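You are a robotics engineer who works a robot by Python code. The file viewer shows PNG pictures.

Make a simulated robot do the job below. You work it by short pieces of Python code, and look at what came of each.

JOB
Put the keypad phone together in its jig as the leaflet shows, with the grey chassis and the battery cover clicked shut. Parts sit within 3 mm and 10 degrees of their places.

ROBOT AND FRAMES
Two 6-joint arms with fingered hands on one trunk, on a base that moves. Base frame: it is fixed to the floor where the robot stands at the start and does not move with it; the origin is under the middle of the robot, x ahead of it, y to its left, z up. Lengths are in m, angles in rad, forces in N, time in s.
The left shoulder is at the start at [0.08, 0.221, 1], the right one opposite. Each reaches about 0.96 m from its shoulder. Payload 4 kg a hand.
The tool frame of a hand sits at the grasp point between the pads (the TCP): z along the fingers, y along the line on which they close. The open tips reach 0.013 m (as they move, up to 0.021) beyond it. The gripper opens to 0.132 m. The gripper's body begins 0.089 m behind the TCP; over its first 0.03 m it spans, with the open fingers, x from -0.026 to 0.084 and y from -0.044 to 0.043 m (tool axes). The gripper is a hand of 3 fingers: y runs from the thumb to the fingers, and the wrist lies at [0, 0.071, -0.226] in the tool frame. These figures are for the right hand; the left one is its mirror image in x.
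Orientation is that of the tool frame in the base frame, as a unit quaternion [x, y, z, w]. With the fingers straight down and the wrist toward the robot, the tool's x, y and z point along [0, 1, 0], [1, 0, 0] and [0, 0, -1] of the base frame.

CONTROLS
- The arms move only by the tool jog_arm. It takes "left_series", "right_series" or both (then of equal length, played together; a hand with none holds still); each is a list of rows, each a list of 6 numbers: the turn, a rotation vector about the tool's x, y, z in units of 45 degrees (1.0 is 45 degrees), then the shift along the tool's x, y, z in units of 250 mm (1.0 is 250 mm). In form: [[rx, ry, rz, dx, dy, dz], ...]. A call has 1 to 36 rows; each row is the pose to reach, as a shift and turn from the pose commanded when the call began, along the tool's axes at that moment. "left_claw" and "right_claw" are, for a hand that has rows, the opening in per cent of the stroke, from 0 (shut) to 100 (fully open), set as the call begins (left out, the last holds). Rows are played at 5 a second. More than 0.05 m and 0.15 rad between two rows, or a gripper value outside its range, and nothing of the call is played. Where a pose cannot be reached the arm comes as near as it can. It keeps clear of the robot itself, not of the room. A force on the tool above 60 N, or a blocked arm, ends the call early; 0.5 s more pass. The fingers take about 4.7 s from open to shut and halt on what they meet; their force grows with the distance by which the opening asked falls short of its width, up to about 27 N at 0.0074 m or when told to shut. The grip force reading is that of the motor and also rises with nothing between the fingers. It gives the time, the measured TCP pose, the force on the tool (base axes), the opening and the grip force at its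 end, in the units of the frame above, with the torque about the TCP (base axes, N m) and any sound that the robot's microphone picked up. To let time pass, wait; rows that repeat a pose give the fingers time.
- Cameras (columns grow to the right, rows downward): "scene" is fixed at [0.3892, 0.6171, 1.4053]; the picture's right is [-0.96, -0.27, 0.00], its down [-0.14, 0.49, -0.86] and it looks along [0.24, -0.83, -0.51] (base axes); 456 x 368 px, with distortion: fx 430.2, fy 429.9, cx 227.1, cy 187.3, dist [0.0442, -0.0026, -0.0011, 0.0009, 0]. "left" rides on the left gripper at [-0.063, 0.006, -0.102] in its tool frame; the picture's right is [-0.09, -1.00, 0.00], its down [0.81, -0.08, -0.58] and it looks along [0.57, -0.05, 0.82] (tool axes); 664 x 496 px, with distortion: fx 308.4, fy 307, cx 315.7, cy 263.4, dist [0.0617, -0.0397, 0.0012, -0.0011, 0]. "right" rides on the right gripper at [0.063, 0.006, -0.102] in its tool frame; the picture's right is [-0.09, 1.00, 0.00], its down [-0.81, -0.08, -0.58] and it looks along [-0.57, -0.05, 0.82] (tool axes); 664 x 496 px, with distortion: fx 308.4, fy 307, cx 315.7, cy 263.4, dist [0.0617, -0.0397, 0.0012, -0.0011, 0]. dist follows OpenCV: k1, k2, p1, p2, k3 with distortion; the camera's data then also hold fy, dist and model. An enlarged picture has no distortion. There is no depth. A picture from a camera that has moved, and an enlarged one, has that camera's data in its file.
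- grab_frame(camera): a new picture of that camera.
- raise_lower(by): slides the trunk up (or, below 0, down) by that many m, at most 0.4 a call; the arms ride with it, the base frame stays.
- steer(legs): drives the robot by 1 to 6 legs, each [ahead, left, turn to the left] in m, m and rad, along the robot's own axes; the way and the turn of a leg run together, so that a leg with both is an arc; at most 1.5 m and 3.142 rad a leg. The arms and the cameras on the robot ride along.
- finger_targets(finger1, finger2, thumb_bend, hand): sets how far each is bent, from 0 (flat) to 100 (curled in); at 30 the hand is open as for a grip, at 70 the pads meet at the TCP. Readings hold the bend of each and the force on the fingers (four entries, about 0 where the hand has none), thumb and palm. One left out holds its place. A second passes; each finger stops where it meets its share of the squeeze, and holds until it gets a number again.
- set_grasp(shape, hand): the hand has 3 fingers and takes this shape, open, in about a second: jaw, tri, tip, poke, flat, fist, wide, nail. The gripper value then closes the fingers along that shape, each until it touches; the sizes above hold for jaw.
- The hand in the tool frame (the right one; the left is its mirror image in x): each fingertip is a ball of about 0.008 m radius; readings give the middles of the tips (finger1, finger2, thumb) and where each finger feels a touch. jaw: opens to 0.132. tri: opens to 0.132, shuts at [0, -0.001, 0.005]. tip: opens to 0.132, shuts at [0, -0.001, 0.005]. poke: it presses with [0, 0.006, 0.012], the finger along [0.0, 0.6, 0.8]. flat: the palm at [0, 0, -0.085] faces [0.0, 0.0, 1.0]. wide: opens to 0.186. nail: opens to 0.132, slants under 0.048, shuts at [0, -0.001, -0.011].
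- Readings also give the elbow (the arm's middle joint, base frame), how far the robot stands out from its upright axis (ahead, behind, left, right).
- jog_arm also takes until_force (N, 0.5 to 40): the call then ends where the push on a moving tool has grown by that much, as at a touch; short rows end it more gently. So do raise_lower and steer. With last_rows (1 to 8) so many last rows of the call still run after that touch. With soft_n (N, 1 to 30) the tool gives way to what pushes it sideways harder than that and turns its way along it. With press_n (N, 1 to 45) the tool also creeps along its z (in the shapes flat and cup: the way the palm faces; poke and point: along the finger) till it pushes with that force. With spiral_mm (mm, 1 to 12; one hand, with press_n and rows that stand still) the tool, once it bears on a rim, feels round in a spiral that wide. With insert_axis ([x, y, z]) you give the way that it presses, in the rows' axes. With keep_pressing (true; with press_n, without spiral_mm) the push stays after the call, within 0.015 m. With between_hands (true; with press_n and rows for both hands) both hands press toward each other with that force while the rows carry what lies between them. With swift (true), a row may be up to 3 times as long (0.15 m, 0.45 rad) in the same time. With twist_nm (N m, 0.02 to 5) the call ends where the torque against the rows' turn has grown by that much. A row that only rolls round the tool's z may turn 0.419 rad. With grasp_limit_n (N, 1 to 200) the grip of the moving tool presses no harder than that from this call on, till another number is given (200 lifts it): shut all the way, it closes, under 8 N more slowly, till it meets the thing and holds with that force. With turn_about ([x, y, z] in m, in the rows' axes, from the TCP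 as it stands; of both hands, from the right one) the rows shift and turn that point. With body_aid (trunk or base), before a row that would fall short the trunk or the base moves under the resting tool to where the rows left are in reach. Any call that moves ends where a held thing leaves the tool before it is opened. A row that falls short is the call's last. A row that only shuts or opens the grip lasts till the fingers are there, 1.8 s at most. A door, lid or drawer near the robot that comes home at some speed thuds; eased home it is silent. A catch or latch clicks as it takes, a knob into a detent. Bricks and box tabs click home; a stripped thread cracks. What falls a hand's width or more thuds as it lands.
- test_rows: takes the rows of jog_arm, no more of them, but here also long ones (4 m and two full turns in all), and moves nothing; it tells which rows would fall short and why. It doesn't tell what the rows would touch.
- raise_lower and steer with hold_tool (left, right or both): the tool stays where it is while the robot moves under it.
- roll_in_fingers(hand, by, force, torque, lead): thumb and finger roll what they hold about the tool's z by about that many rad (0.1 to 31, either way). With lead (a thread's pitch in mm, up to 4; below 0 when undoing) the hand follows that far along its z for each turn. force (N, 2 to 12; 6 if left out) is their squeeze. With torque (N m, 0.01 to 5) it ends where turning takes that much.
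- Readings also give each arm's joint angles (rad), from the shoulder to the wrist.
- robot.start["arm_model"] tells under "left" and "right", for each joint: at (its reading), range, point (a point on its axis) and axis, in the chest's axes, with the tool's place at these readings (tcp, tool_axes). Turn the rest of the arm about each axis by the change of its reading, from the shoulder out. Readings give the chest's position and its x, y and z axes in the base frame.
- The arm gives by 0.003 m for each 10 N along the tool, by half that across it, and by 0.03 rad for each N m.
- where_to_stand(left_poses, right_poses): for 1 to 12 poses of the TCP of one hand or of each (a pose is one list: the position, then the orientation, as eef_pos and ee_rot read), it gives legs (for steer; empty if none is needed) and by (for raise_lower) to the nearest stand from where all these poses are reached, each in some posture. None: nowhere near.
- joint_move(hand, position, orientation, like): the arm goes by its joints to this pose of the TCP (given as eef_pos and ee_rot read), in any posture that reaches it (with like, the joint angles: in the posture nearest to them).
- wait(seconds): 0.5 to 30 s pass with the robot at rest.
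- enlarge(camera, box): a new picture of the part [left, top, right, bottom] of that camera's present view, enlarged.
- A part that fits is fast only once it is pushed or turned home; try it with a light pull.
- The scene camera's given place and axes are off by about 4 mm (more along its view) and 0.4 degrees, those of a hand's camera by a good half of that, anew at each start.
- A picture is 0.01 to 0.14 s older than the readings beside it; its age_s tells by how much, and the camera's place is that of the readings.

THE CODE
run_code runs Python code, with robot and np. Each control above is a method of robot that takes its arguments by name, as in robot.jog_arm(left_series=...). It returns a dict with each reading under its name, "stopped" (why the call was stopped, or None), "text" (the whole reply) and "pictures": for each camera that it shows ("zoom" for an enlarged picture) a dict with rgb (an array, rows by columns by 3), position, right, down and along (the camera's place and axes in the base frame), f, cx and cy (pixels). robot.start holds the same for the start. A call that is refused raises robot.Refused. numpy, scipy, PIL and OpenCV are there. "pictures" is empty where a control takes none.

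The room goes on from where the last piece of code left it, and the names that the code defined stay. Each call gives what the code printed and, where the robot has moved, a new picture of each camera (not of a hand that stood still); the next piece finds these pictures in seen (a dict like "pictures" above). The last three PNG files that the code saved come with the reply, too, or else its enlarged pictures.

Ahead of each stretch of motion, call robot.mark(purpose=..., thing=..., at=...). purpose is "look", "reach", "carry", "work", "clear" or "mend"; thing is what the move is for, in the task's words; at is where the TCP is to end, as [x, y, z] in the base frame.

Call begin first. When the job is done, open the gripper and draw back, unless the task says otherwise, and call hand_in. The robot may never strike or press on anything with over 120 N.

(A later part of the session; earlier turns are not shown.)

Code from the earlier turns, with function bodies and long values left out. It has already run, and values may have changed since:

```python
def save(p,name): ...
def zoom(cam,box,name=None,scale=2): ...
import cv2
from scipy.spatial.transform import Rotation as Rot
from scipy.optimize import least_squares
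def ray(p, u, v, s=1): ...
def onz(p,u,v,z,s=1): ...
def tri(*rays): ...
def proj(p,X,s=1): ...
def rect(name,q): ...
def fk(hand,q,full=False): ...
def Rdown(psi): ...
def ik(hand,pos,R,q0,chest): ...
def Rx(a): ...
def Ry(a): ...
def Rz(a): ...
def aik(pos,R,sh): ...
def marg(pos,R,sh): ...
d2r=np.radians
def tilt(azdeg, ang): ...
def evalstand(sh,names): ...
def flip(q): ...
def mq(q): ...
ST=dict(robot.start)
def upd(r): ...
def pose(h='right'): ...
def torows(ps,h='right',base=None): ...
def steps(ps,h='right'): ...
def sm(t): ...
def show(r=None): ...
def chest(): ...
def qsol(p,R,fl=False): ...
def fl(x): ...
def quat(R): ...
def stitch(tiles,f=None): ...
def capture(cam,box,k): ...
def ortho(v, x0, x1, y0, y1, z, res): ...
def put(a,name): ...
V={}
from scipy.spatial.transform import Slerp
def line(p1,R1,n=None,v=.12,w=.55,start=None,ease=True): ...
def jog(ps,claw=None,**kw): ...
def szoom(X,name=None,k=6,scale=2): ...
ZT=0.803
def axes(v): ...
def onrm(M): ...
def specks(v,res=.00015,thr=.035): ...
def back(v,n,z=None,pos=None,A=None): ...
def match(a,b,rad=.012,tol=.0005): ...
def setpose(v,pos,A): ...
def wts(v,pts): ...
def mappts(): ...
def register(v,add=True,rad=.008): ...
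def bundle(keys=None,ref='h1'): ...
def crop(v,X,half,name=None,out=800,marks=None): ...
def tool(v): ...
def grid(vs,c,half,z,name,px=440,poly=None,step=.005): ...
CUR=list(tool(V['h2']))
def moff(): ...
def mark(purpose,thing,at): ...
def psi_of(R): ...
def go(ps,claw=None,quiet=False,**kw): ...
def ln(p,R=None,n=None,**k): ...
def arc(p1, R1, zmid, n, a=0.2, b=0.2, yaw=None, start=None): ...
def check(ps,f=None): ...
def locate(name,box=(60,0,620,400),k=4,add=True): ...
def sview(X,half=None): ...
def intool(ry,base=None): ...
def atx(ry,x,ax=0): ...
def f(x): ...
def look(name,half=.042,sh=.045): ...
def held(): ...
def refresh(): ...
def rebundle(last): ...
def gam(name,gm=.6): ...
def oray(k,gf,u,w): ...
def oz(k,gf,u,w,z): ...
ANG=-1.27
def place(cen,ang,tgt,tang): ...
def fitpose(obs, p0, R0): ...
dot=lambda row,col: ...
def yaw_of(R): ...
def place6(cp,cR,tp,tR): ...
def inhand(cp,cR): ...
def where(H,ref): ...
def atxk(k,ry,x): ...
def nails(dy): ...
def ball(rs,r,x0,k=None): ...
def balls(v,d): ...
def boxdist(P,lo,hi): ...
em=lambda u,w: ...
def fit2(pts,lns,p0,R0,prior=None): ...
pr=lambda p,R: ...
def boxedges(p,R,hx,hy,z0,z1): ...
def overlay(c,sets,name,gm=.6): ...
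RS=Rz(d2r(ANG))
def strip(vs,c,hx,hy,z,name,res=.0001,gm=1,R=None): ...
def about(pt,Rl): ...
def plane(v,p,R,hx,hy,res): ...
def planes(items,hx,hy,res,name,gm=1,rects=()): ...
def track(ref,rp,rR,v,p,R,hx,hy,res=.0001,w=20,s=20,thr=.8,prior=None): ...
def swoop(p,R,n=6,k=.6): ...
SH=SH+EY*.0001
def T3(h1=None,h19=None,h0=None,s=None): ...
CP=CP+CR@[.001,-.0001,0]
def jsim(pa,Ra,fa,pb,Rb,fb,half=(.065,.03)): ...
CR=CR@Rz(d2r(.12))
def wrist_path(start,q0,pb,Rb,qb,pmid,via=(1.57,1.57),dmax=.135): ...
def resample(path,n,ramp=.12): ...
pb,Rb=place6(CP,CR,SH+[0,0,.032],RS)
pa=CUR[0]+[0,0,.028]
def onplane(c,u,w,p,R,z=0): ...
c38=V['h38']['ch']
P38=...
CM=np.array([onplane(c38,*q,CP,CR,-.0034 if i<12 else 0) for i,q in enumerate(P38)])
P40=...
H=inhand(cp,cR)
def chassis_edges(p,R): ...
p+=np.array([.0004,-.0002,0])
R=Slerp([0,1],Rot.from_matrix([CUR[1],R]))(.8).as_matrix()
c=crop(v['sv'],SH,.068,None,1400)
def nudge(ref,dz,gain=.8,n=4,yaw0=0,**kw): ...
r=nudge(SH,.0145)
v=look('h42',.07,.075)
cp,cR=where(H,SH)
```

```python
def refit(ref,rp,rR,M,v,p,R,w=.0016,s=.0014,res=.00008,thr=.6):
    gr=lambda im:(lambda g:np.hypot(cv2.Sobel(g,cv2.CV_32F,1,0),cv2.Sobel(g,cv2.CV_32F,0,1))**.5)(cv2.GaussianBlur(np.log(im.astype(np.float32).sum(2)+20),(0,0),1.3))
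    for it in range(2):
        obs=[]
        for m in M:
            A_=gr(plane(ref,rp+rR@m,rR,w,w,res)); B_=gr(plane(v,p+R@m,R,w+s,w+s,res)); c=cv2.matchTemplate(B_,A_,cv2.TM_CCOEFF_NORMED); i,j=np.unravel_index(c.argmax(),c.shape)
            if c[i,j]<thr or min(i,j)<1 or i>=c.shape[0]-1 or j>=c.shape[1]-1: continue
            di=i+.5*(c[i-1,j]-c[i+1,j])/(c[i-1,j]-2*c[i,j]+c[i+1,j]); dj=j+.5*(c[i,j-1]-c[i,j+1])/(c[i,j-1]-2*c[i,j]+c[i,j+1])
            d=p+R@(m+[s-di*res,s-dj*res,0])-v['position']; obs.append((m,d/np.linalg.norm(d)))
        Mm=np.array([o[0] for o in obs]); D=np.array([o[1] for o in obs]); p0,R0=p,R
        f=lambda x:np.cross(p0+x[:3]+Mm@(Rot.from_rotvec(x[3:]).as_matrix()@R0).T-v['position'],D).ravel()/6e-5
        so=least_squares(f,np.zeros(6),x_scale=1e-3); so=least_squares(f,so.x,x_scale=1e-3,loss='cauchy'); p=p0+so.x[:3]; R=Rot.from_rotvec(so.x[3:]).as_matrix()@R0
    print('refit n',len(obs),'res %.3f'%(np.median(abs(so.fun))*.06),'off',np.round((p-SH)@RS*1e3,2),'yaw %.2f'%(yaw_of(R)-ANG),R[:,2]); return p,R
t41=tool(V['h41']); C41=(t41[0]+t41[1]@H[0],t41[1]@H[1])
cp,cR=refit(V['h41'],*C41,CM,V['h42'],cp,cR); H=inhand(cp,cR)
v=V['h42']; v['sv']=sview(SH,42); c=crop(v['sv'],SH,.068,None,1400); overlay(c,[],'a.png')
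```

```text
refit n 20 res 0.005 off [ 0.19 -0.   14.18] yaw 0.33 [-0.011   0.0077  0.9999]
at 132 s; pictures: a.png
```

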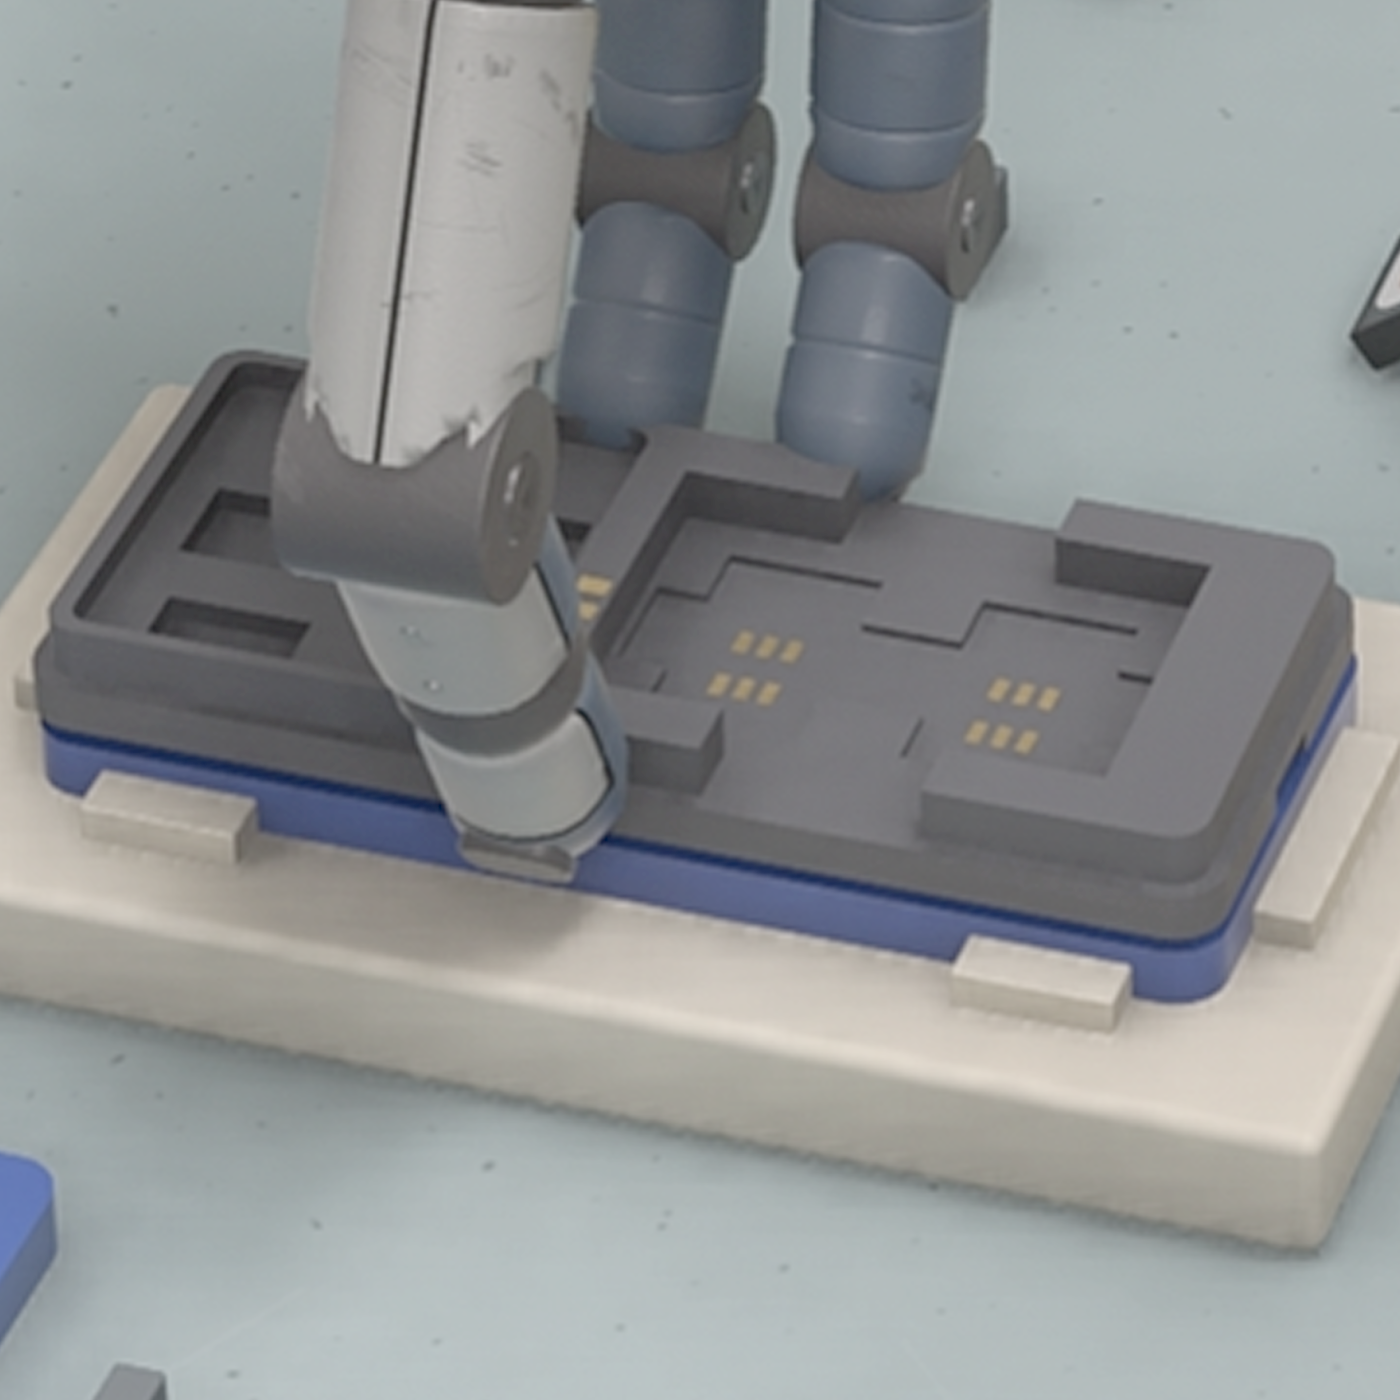

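```python
mark('work','grey chassis',CUR[0]-[0,0,.002])
p,R=place(cp,0,cp+[-.0001,0,-.004],-.25)
r=go(ln(p,R,n=8,ease=False),until_force=4); v=look('h43',.07,.075); cp,cR=refit(V['h41'],*C41,CM,v,*where(H,SH)); H=inhand(cp,cR); print(ST['right_ft_torque'])
def sv_shell(v,name='a.png'): v['sv']=sview(SH,42); c=crop(v['sv'],SH,.068,None,1200); overlay(c,[],name); v['cs']=c
sv_shell(v)
```

```text
t 134.4 stop stopped in row 8 (right hand): the force on the tool changed by as much as was asked; the commanded pose now lies on the row's line, as far along as the tool got pos [ 0.6662 -0.1241  0.8354] psi -90.7 z [-0.0041 -0.016  -0.9999] F [-0.1, -0.7, 1.6] w 0.0439 gf 12.2 [6.0, 5.7, 0.1, 0.0, 11.6, 0.1]
   q [-0.26, -0.082, 0.0, 1.59, 0.672, -1.354, 1.747] chest [0.2516, -0.0598, 1.5005] tips [[0.012, 0.0296, 0.0047], [-0.0119, 0.0305, 0.0056], [0.0003, -0.0314, 0.0039]]
   >> right_touch: [[0.012, 0.0231, 0.0048], [-0.0117, 0.025, 0.0062], [0.0006, -0.0251, 0.0052]]
   >> heard: snap
   >> stopped in row 8 (right hand): the force on the tool changed by as much as was asked; the commanded pose now lies on the row's line, as far along as the tool got
h43 (58, 63, 0.024) tool [ 0.6622 -0.1255  0.8375] psi -90.78 z [-0.0064 -0.0137 -0.9999] vs aim mm [-0.49 -0.85  1.17] vs reading [-4.  -1.4  2.1]
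part off mm [-0.24  0.25 12.48] yaw off 0.31 normal [-0.0105  0.007   0.9999]
refit n 20 res 0.005 off [-0.16  0.19 12.56] yaw 0.31 [-0.0034  0.0039  1.    ]
[0.04, 0.0, 0.02]
at 134 s; pictures: scene, b.png, a.png
```

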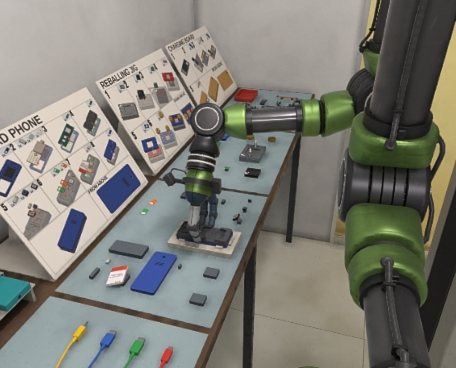

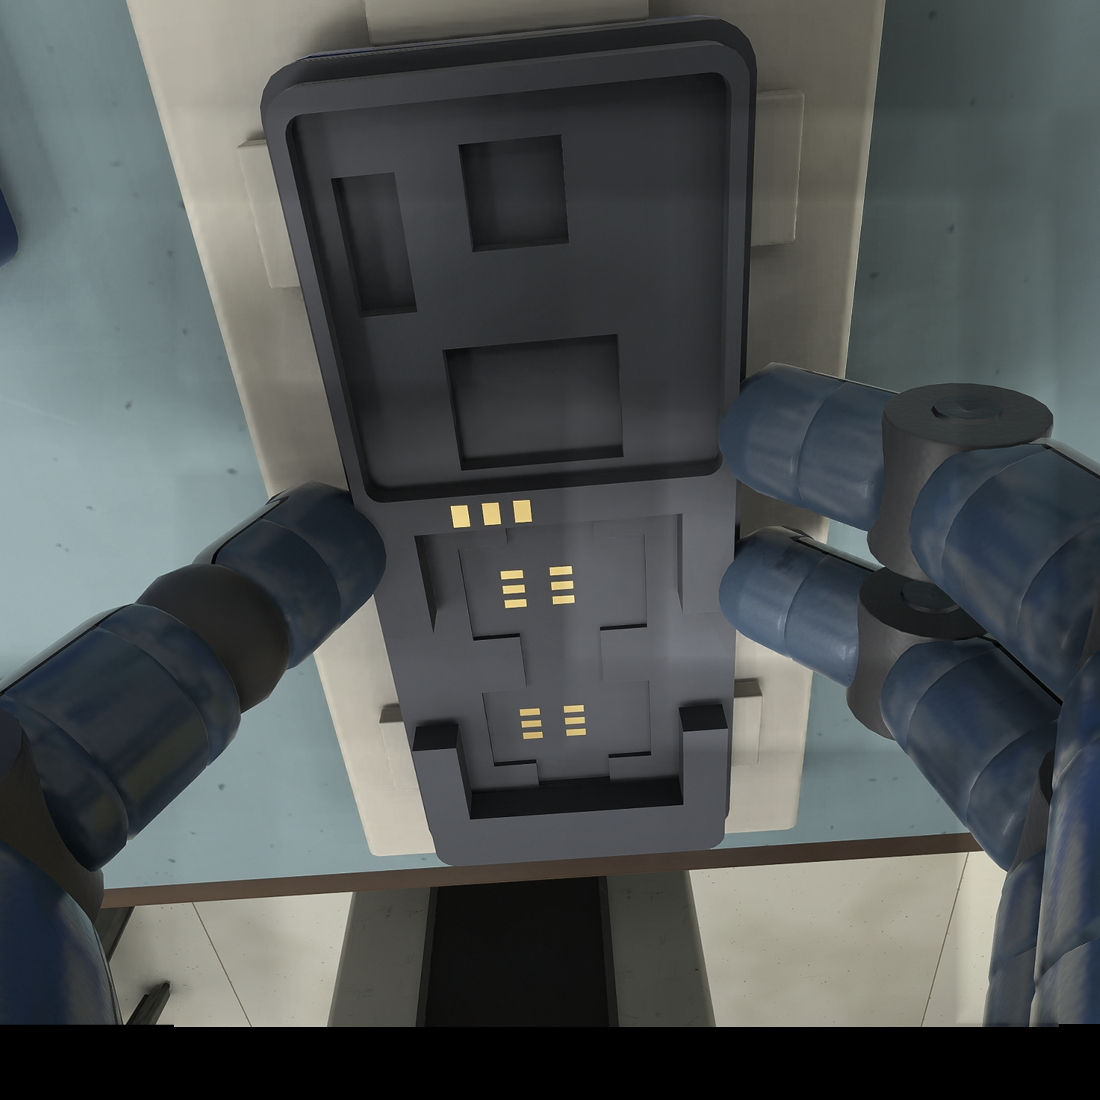

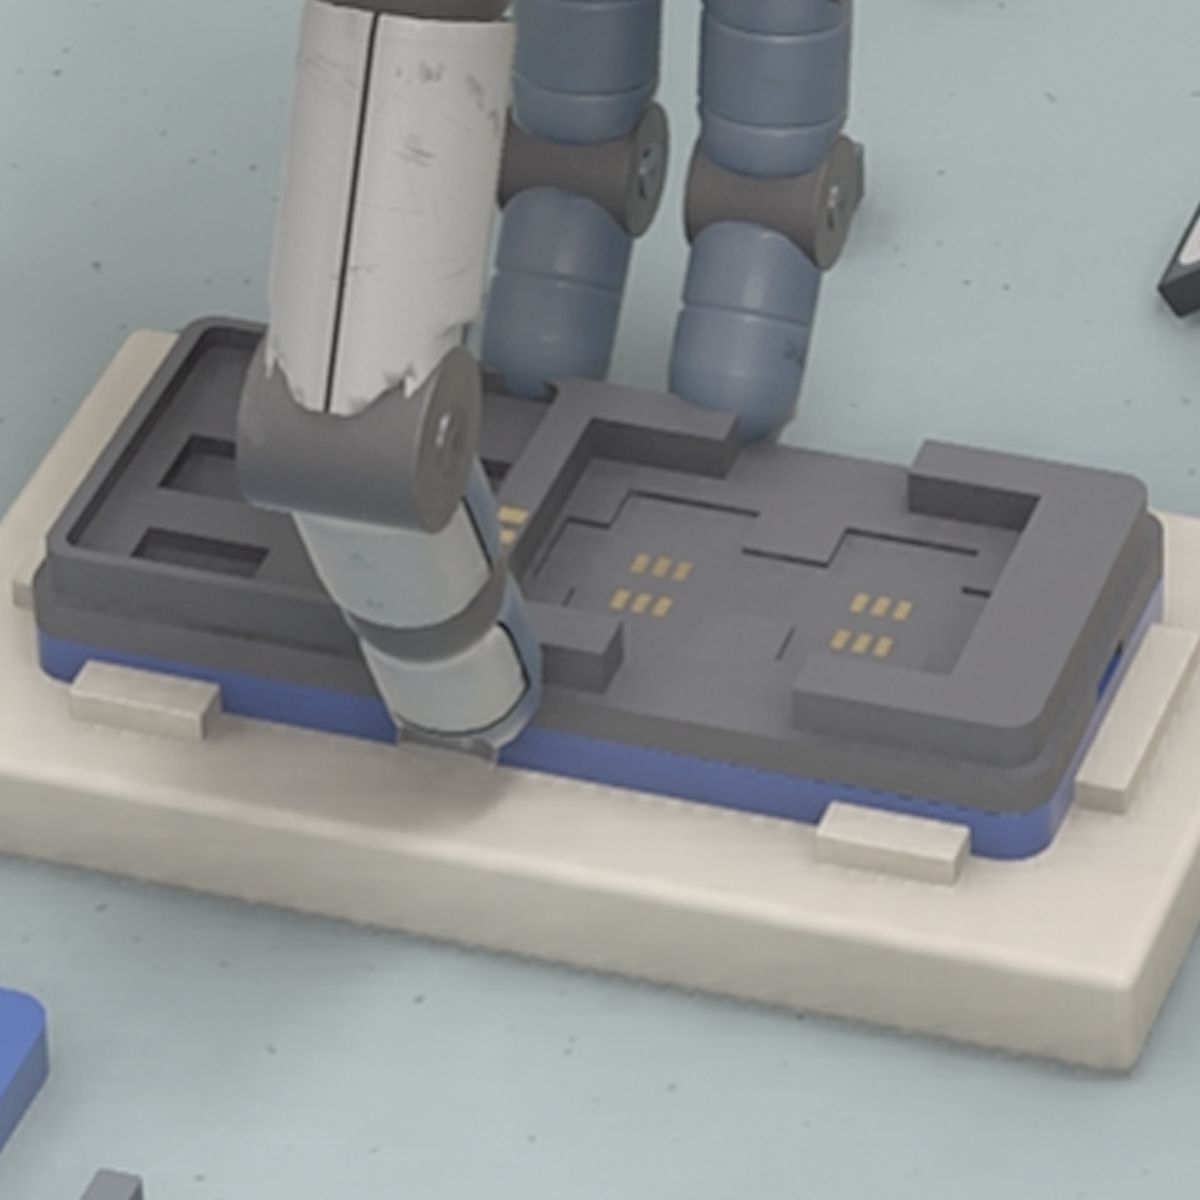

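```python
z0=CUR[0].copy()
r=go([tuple(CUR)]*4,press_n=10); v=locate('h44',add=False); cp,cR=refit(V['h41'],*C41,CM,v,cp,cR)
r=go(ln(CUR[0]+[0,0,.0045],None,n=6,ease=False)+[(CUR[0]+[0,0,.0045],CUR[1])]*2); v=look('h45',.07,.075); cp2,cR2=refit(V['h41'],*C41,CM,v,cp+[0,0,.0005],cR); sv_shell(v)
```

```text
t 135.5 stop None pos [ 0.6662 -0.124   0.8357] psi -90.8 z [-0.0021 -0.016  -0.9999] F [-1.2, -1.7, 9.7] w 0.044 gf 11.2 [7.1, 7.3, 0.0, 0.1, 14.2, 0.0]
   q [-0.26, -0.08, 0.0, 1.583, 0.674, -1.349, 1.744] chest [0.2515, -0.0584, 1.4997] tips [[0.012, 0.0296, 0.0047], [-0.0119, 0.0305, 0.0056], [0.0, -0.0308, 0.004]]
   >> right_mean force: [-0.58, -1.03, 7.98]
   >> right_touch: [[0.0124, 0.0257, 0.0052], [-0.0119, 0.0246, 0.0069], [-0.0001, -0.0255, 0.006]]
h44 (54, 65, 0.02) tool [ 0.6623 -0.1255  0.8366] psi -90.81 z [-0.0041 -0.0128 -0.9999] vs aim mm [-0.37 -0.9  -0.02] vs reading [-3.9 -1.5  0.9]
refit n 20 res 0.005 off [-0.22  0.14 12.39] yaw 0.31 [-0.0015  0.0008  1.    ]
t 137.2 stop None pos [ 0.6663 -0.1247  0.8366] psi -90.7 z [-0.0041 -0.016  -0.9999] F [1.0, -0.8, 0.4] w 0.044 gf 12.1 [6.2, 5.8, 0.0, 0.1, 11.4, 0.1]
   q [-0.26, -0.082, 0.0, 1.59, 0.672, -1.354, 1.749] chest [0.2522, -0.0605, 1.5] tips [[0.012, 0.0296, 0.0047], [-0.0119, 0.0305, 0.0056], [0.0, -0.0313, 0.0036]]
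   >> right_mean force: [0.22, -0.34, 0.19]
   >> right_touch: [[0.0126, 0.0241, 0.0056], [-0.0124, 0.0255, 0.006], [-0.0001, -0.0252, 0.0057]]
h45 (65, 69, 0.025) tool [ 0.6621 -0.1255  0.8376] psi -90.79 z [-0.0066 -0.0142 -0.9999] vs aim mm [-0.26  0.02 -3.52] vs reading [-4.2 -0.8  1. ]
refit n 20 res 0.005 off [-0.37  0.22 12.66] yaw 0.32 [-0.0037  0.0064  1.    ]
at 137 s; pictures: scene, b.png, a.png
```

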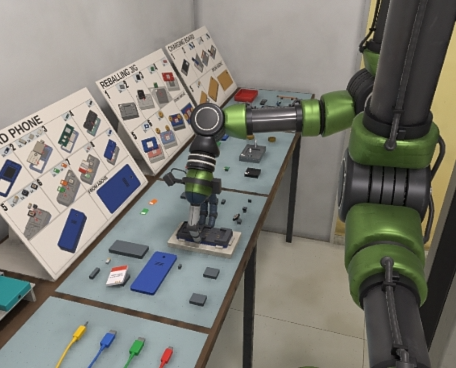

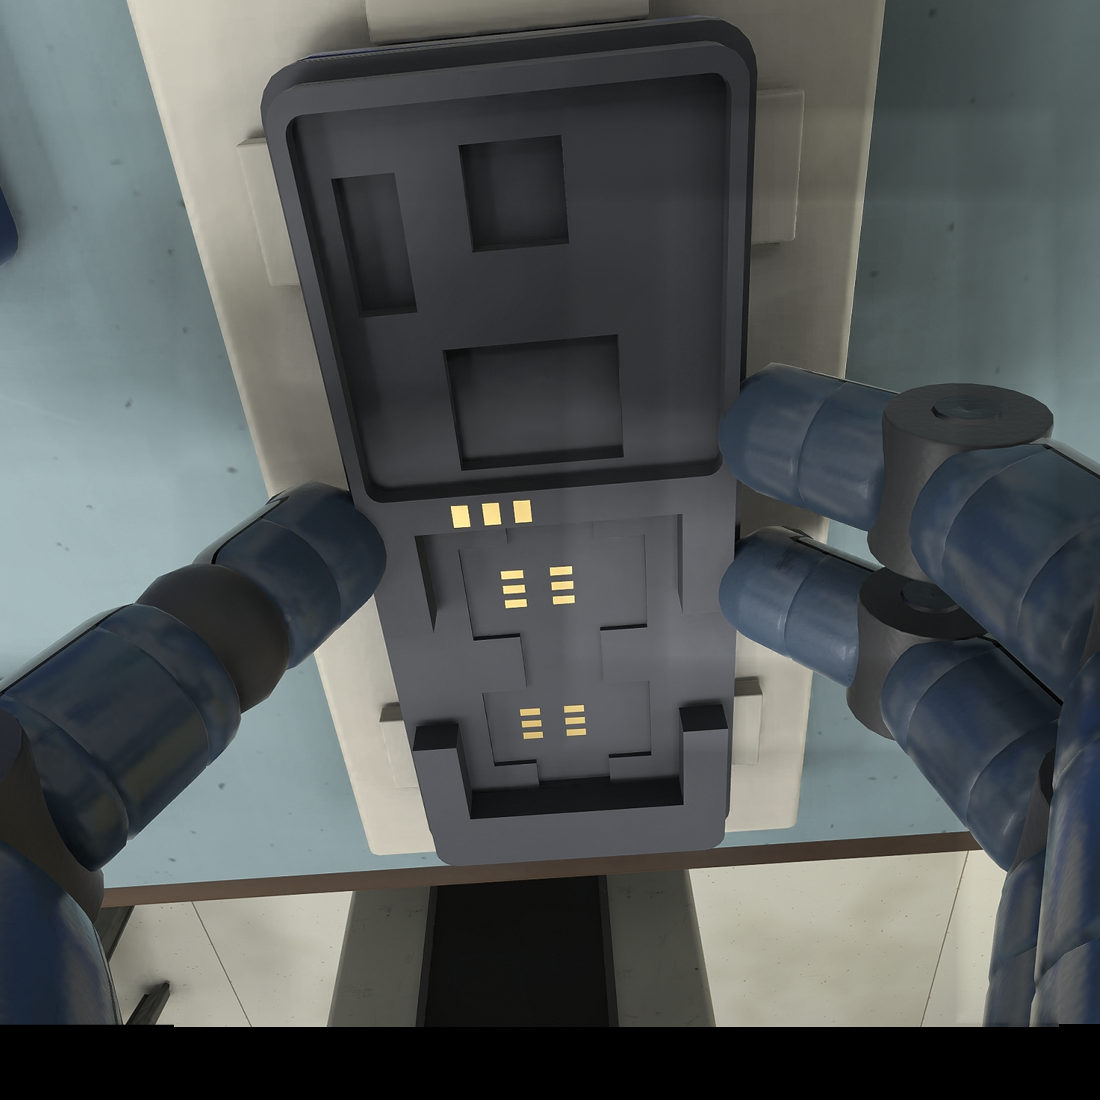

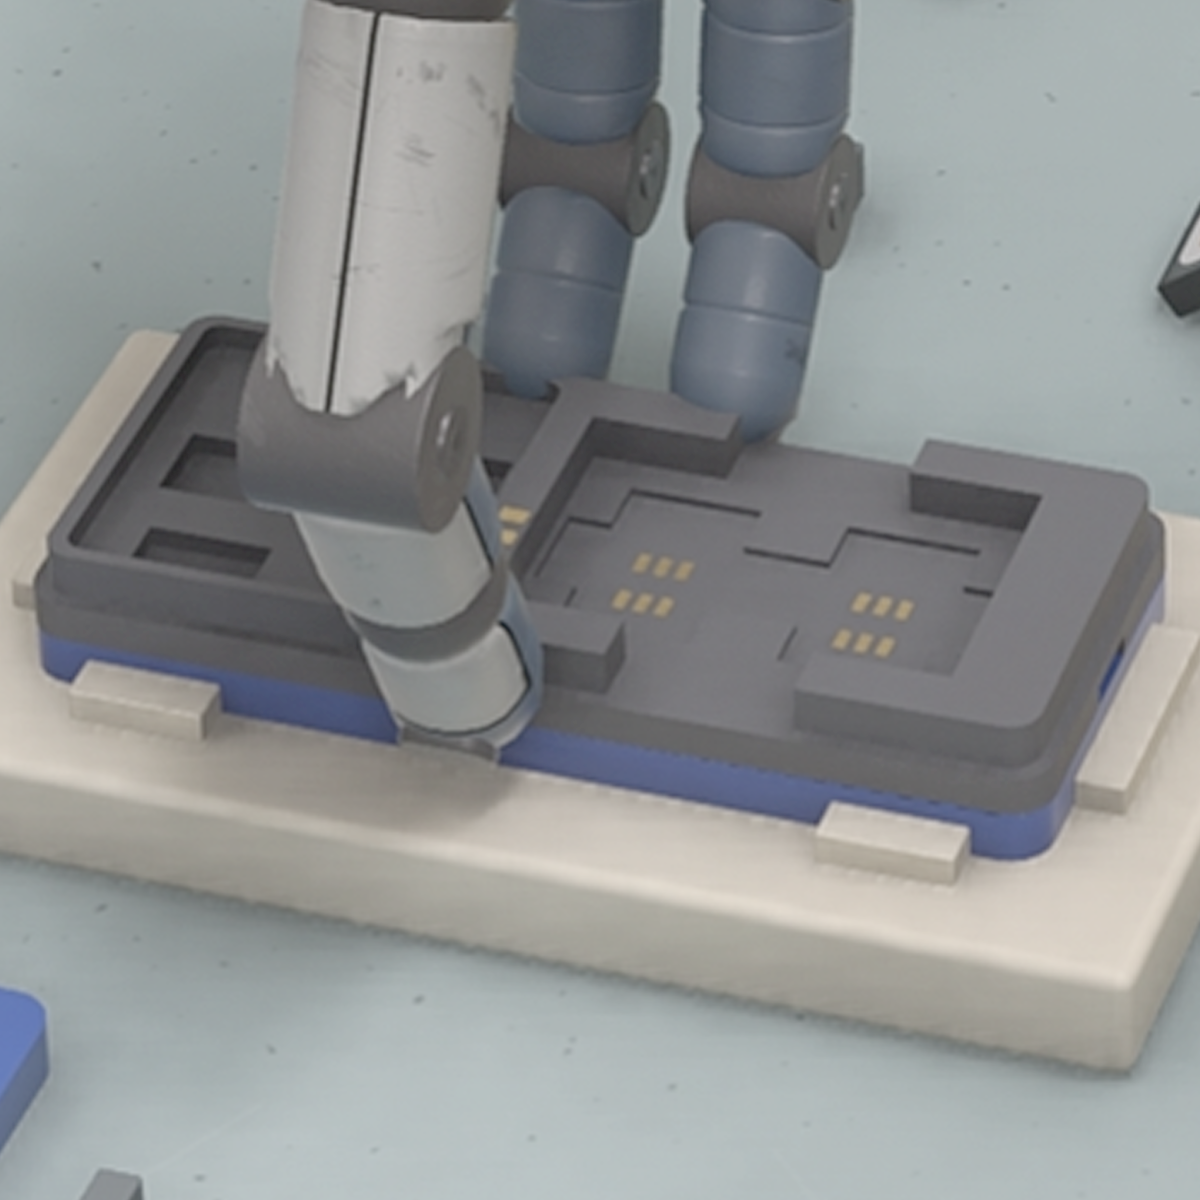

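```python
t=CUR[0]+[0,0,.0015]
r=go(ln(t,None,n=2)+[(t,CUR[1])]*2); v=look('h46',.07,.075); cp2,cR2=refit(V['h41'],*C41,CM,v,cp+[0,0,.001],cR); sv_shell(v)
```

```text
t 138.1 stop None pos [ 0.6644 -0.1247  0.8382] psi -90.7 z [-0.0041 -0.018  -0.9998] F [-2.0, -0.5, -0.4] w 0.0438 gf 11.6 [6.1, 5.4, 0.0, 0.1, 11.2, 0.0]
   q [-0.262, -0.084, 0.0, 1.595, 0.67, -1.356, 1.752] chest [0.2521, -0.0605, 1.5001] tips [[0.012, 0.0296, 0.0047], [-0.0119, 0.0305, 0.0056], [0.0, -0.0313, 0.0036]]
   >> right_mean force: [-0.01, -0.2, -0.94]
   >> right_touch: [[0.013, 0.0241, 0.0059], [-0.0112, 0.0248, 0.0071], [0.0001, -0.024, 0.0048]]
h46 (62, 68, 0.023) tool [ 0.6618 -0.1255  0.8389] psi -90.79 z [-0.0064 -0.0148 -0.9999] vs aim mm [-0.26  0.   -0.18] vs reading [-2.6 -0.8  0.7]
refit n 20 res 0.005 off [-0.68  0.26 13.86] yaw 0.32 [-0.0135  0.0096  0.9999]
at 138 s; pictures: scene, b.png, a.png
```

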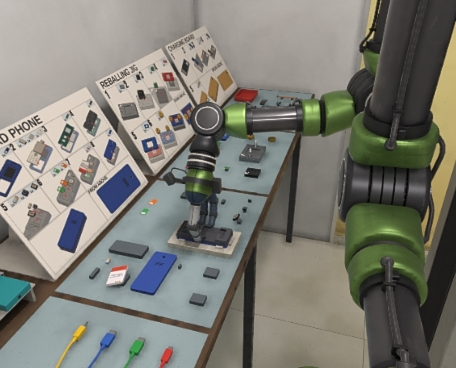

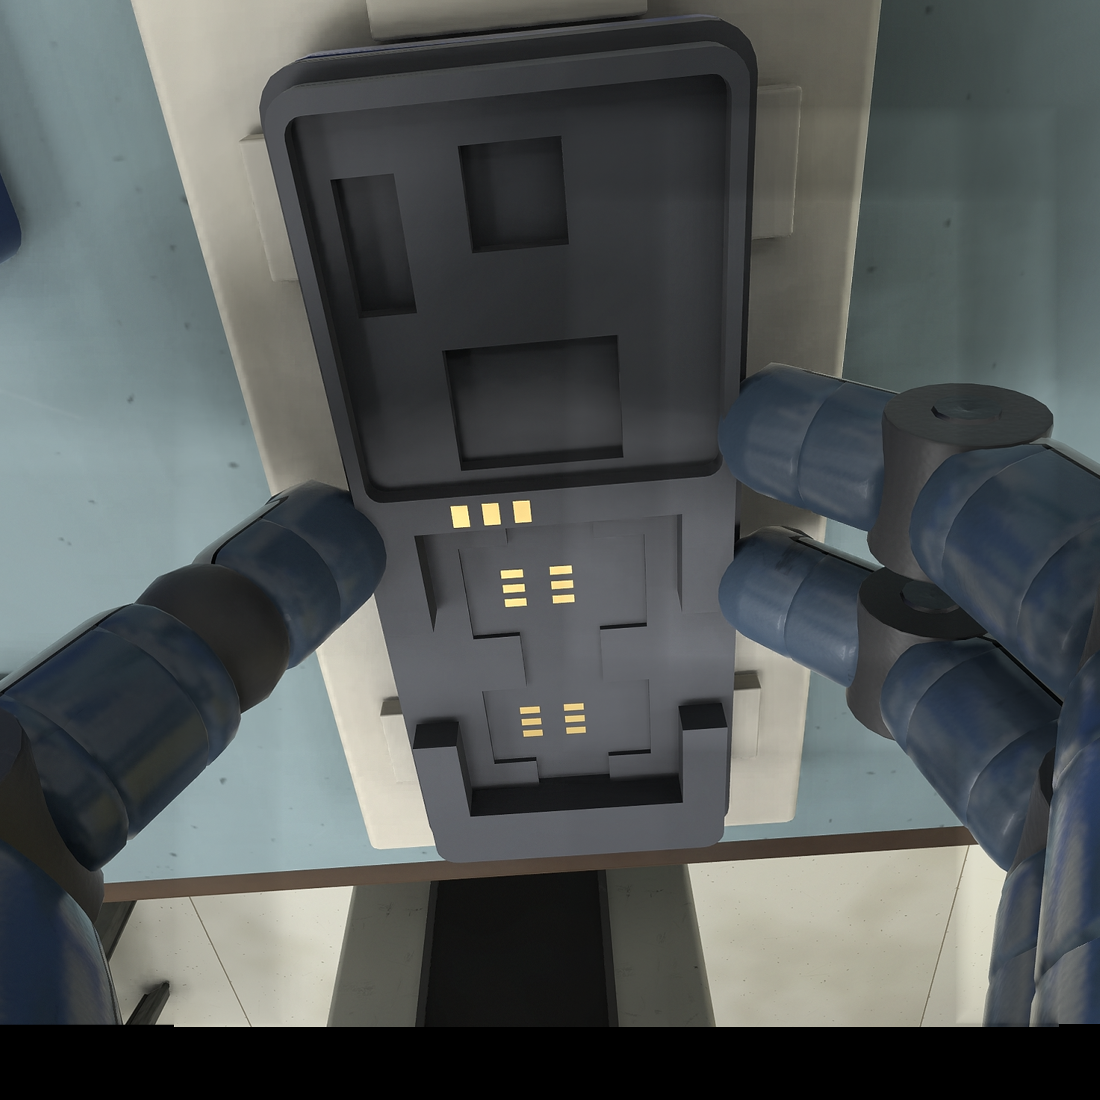

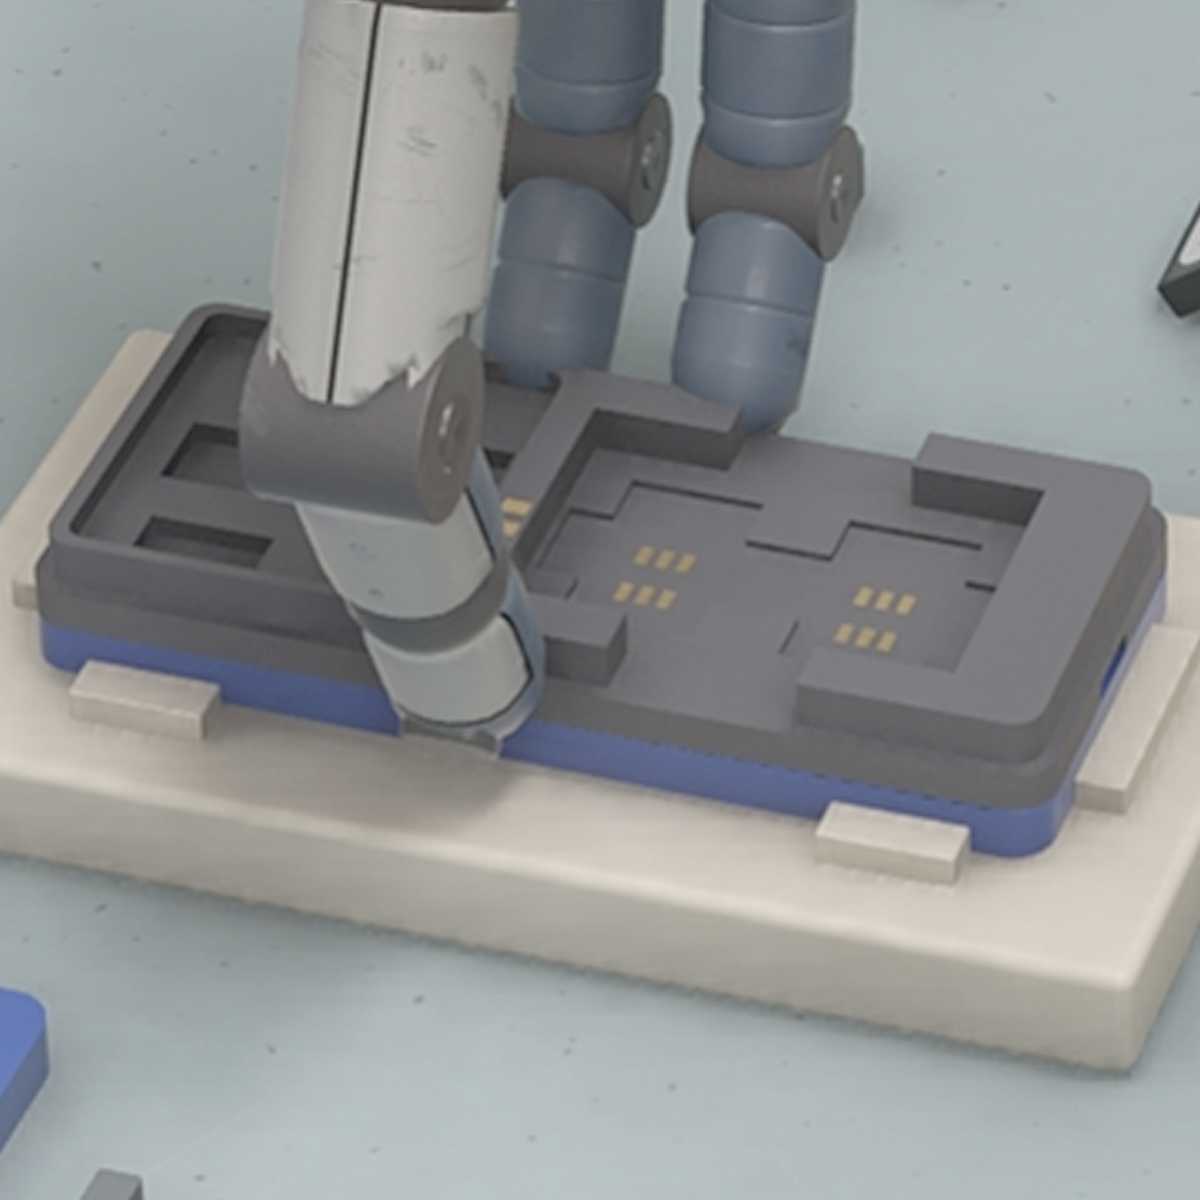

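```python
r=go(ln(CUR[0]+[.0004,-.0001,-.002],None,n=3))
mark('clear','grey chassis',CUR[0]+[0,0,.03])
r=go([tuple(CUR)]*3+ln(CUR[0]+[0,0,.03],None,n=6),claw=46); v=look('h47',.07,.075); cp,cR=refit(V['h38'],CP,CR,CM,v,cp,cR); sv_shell(v)
```

```text
t 138.9 stop None pos [ 0.6669 -0.124   0.837 ] psi -90.7 z [-0.0041 -0.018  -0.9998] F [0.8, -0.9, 0.0] w 0.0438 gf 12.3 [6.2, 5.9, 0.2, 0.0, 11.4, 0.0]
   q [-0.26, -0.082, 0.0, 1.588, 0.672, -1.354, 1.749] chest [0.2521, -0.0604, 1.5001] tips [[0.012, 0.0296, 0.0047], [-0.0119, 0.0305, 0.0056], [0.0, -0.0313, 0.0036]]
   >> right_touch: [[0.0123, 0.024, 0.0051], [-0.0106, 0.0247, 0.0065], [-0.0001, -0.0251, 0.0043]]
t 142.0 stop None pos [ 0.6634 -0.1242  0.8658] psi -90.7 z [-0.0041 -0.018  -0.9998] F [-0.1, 0.4, -0.3] w 0.0602 gf 0.0 [0.1, 0.1, 0.0, 0.0, 0.1, 0.1]
   q [-0.26, -0.093, 0.0, 1.684, 0.661, -1.421, 1.801] chest [0.2521, -0.0604, 1.5001] tips [[0.0126, 0.038, 0.0045], [-0.0119, 0.0381, 0.0051], [-0.0002, -0.0401, 0.0036]]
h47 (78, 87, 0.02) tool [ 0.6626 -0.1257  0.8666] psi -90.78 z [-0.0058 -0.0146 -0.9999] vs aim mm [ 0.37 -0.16 -0.36] vs reading [-0.8 -1.5  0.8]
refit n 20 res 0.011 off [-0.07  0.12 12.39] yaw 0.32 [-0.0037  0.0016  1.    ]
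at 142 s; pictures: scene, right, b.png, a.png
```

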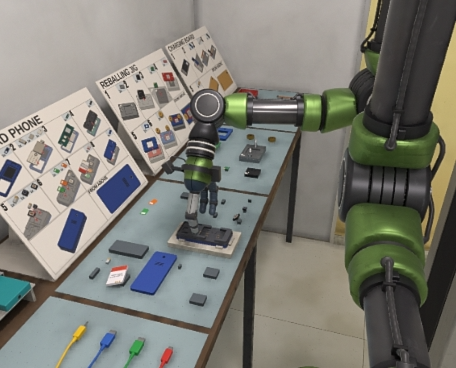

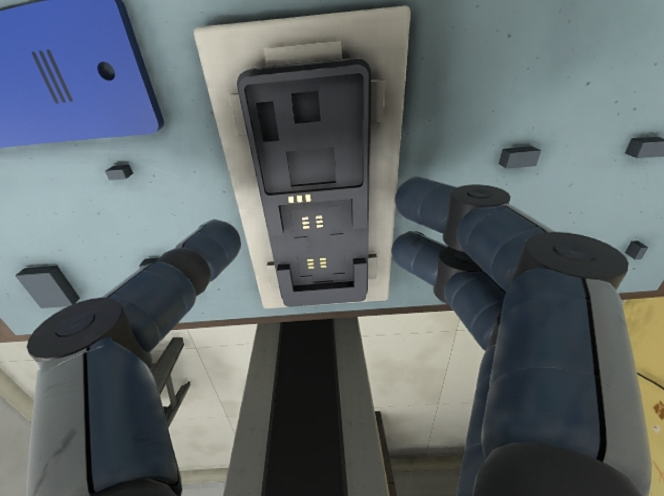

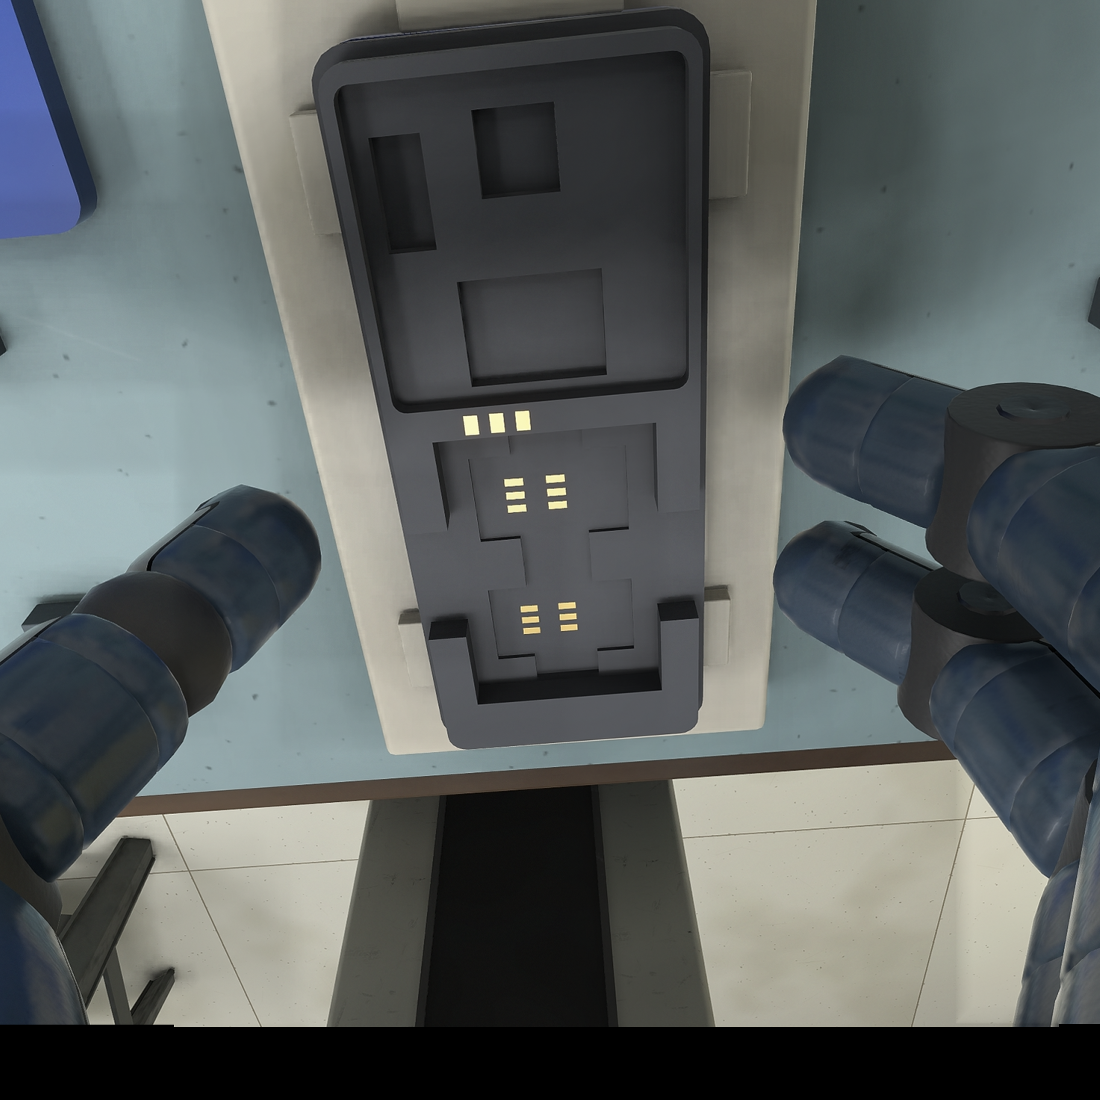

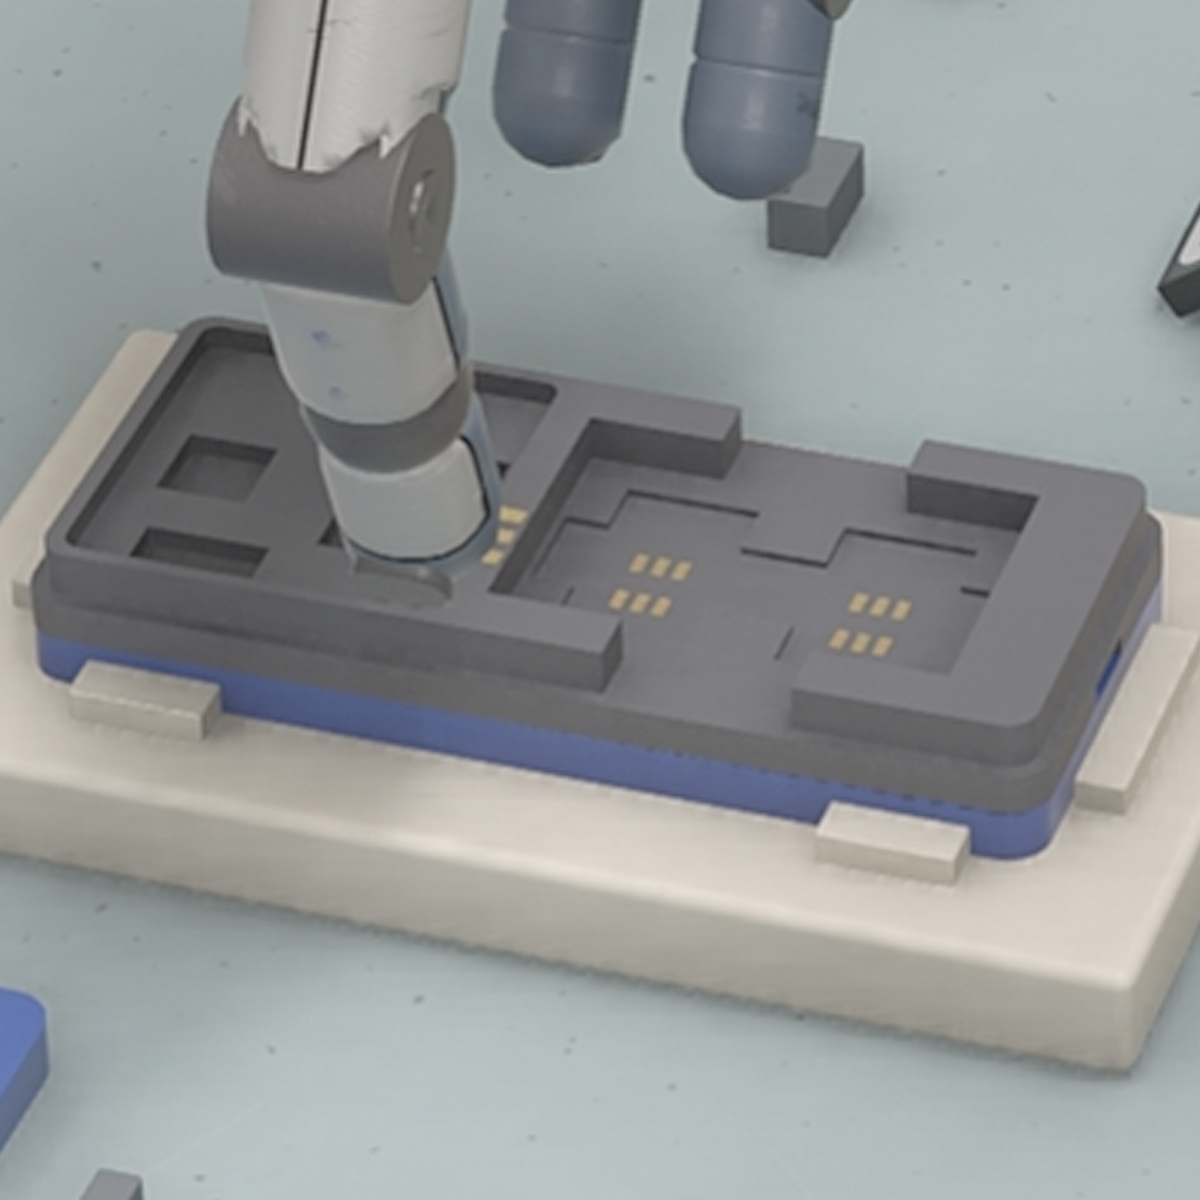

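```python
refresh(); CH=(cp.copy(),Rz(d2r(yaw_of(cR)))); C47=(cp,cR)
g=grid(['h2','h37','s0'],[.604,-.249],.033,ZT+.012,'a.png',px=460); gam('a.png',.55)
cA=crop(V['h2'],[.611,-.231,.811],.018,None,600); cB=crop(V['h37'],[.611,-.231,.811],.018,None,600); cC=crop(V['s0'],[.611,-.231,.811],.018,None,600)
put(((np.hstack([cA['rgb'],cB['rgb'],cC['rgb']])/255.)**.5*255).astype('uint8'),'b.png')
g3=grid(['h23','h3','s0'],[.833,-.001],.014,ZT+.005,'c.png',px=460)
```

```text
at 142 s; pictures: a.png, b.png, c.png
```

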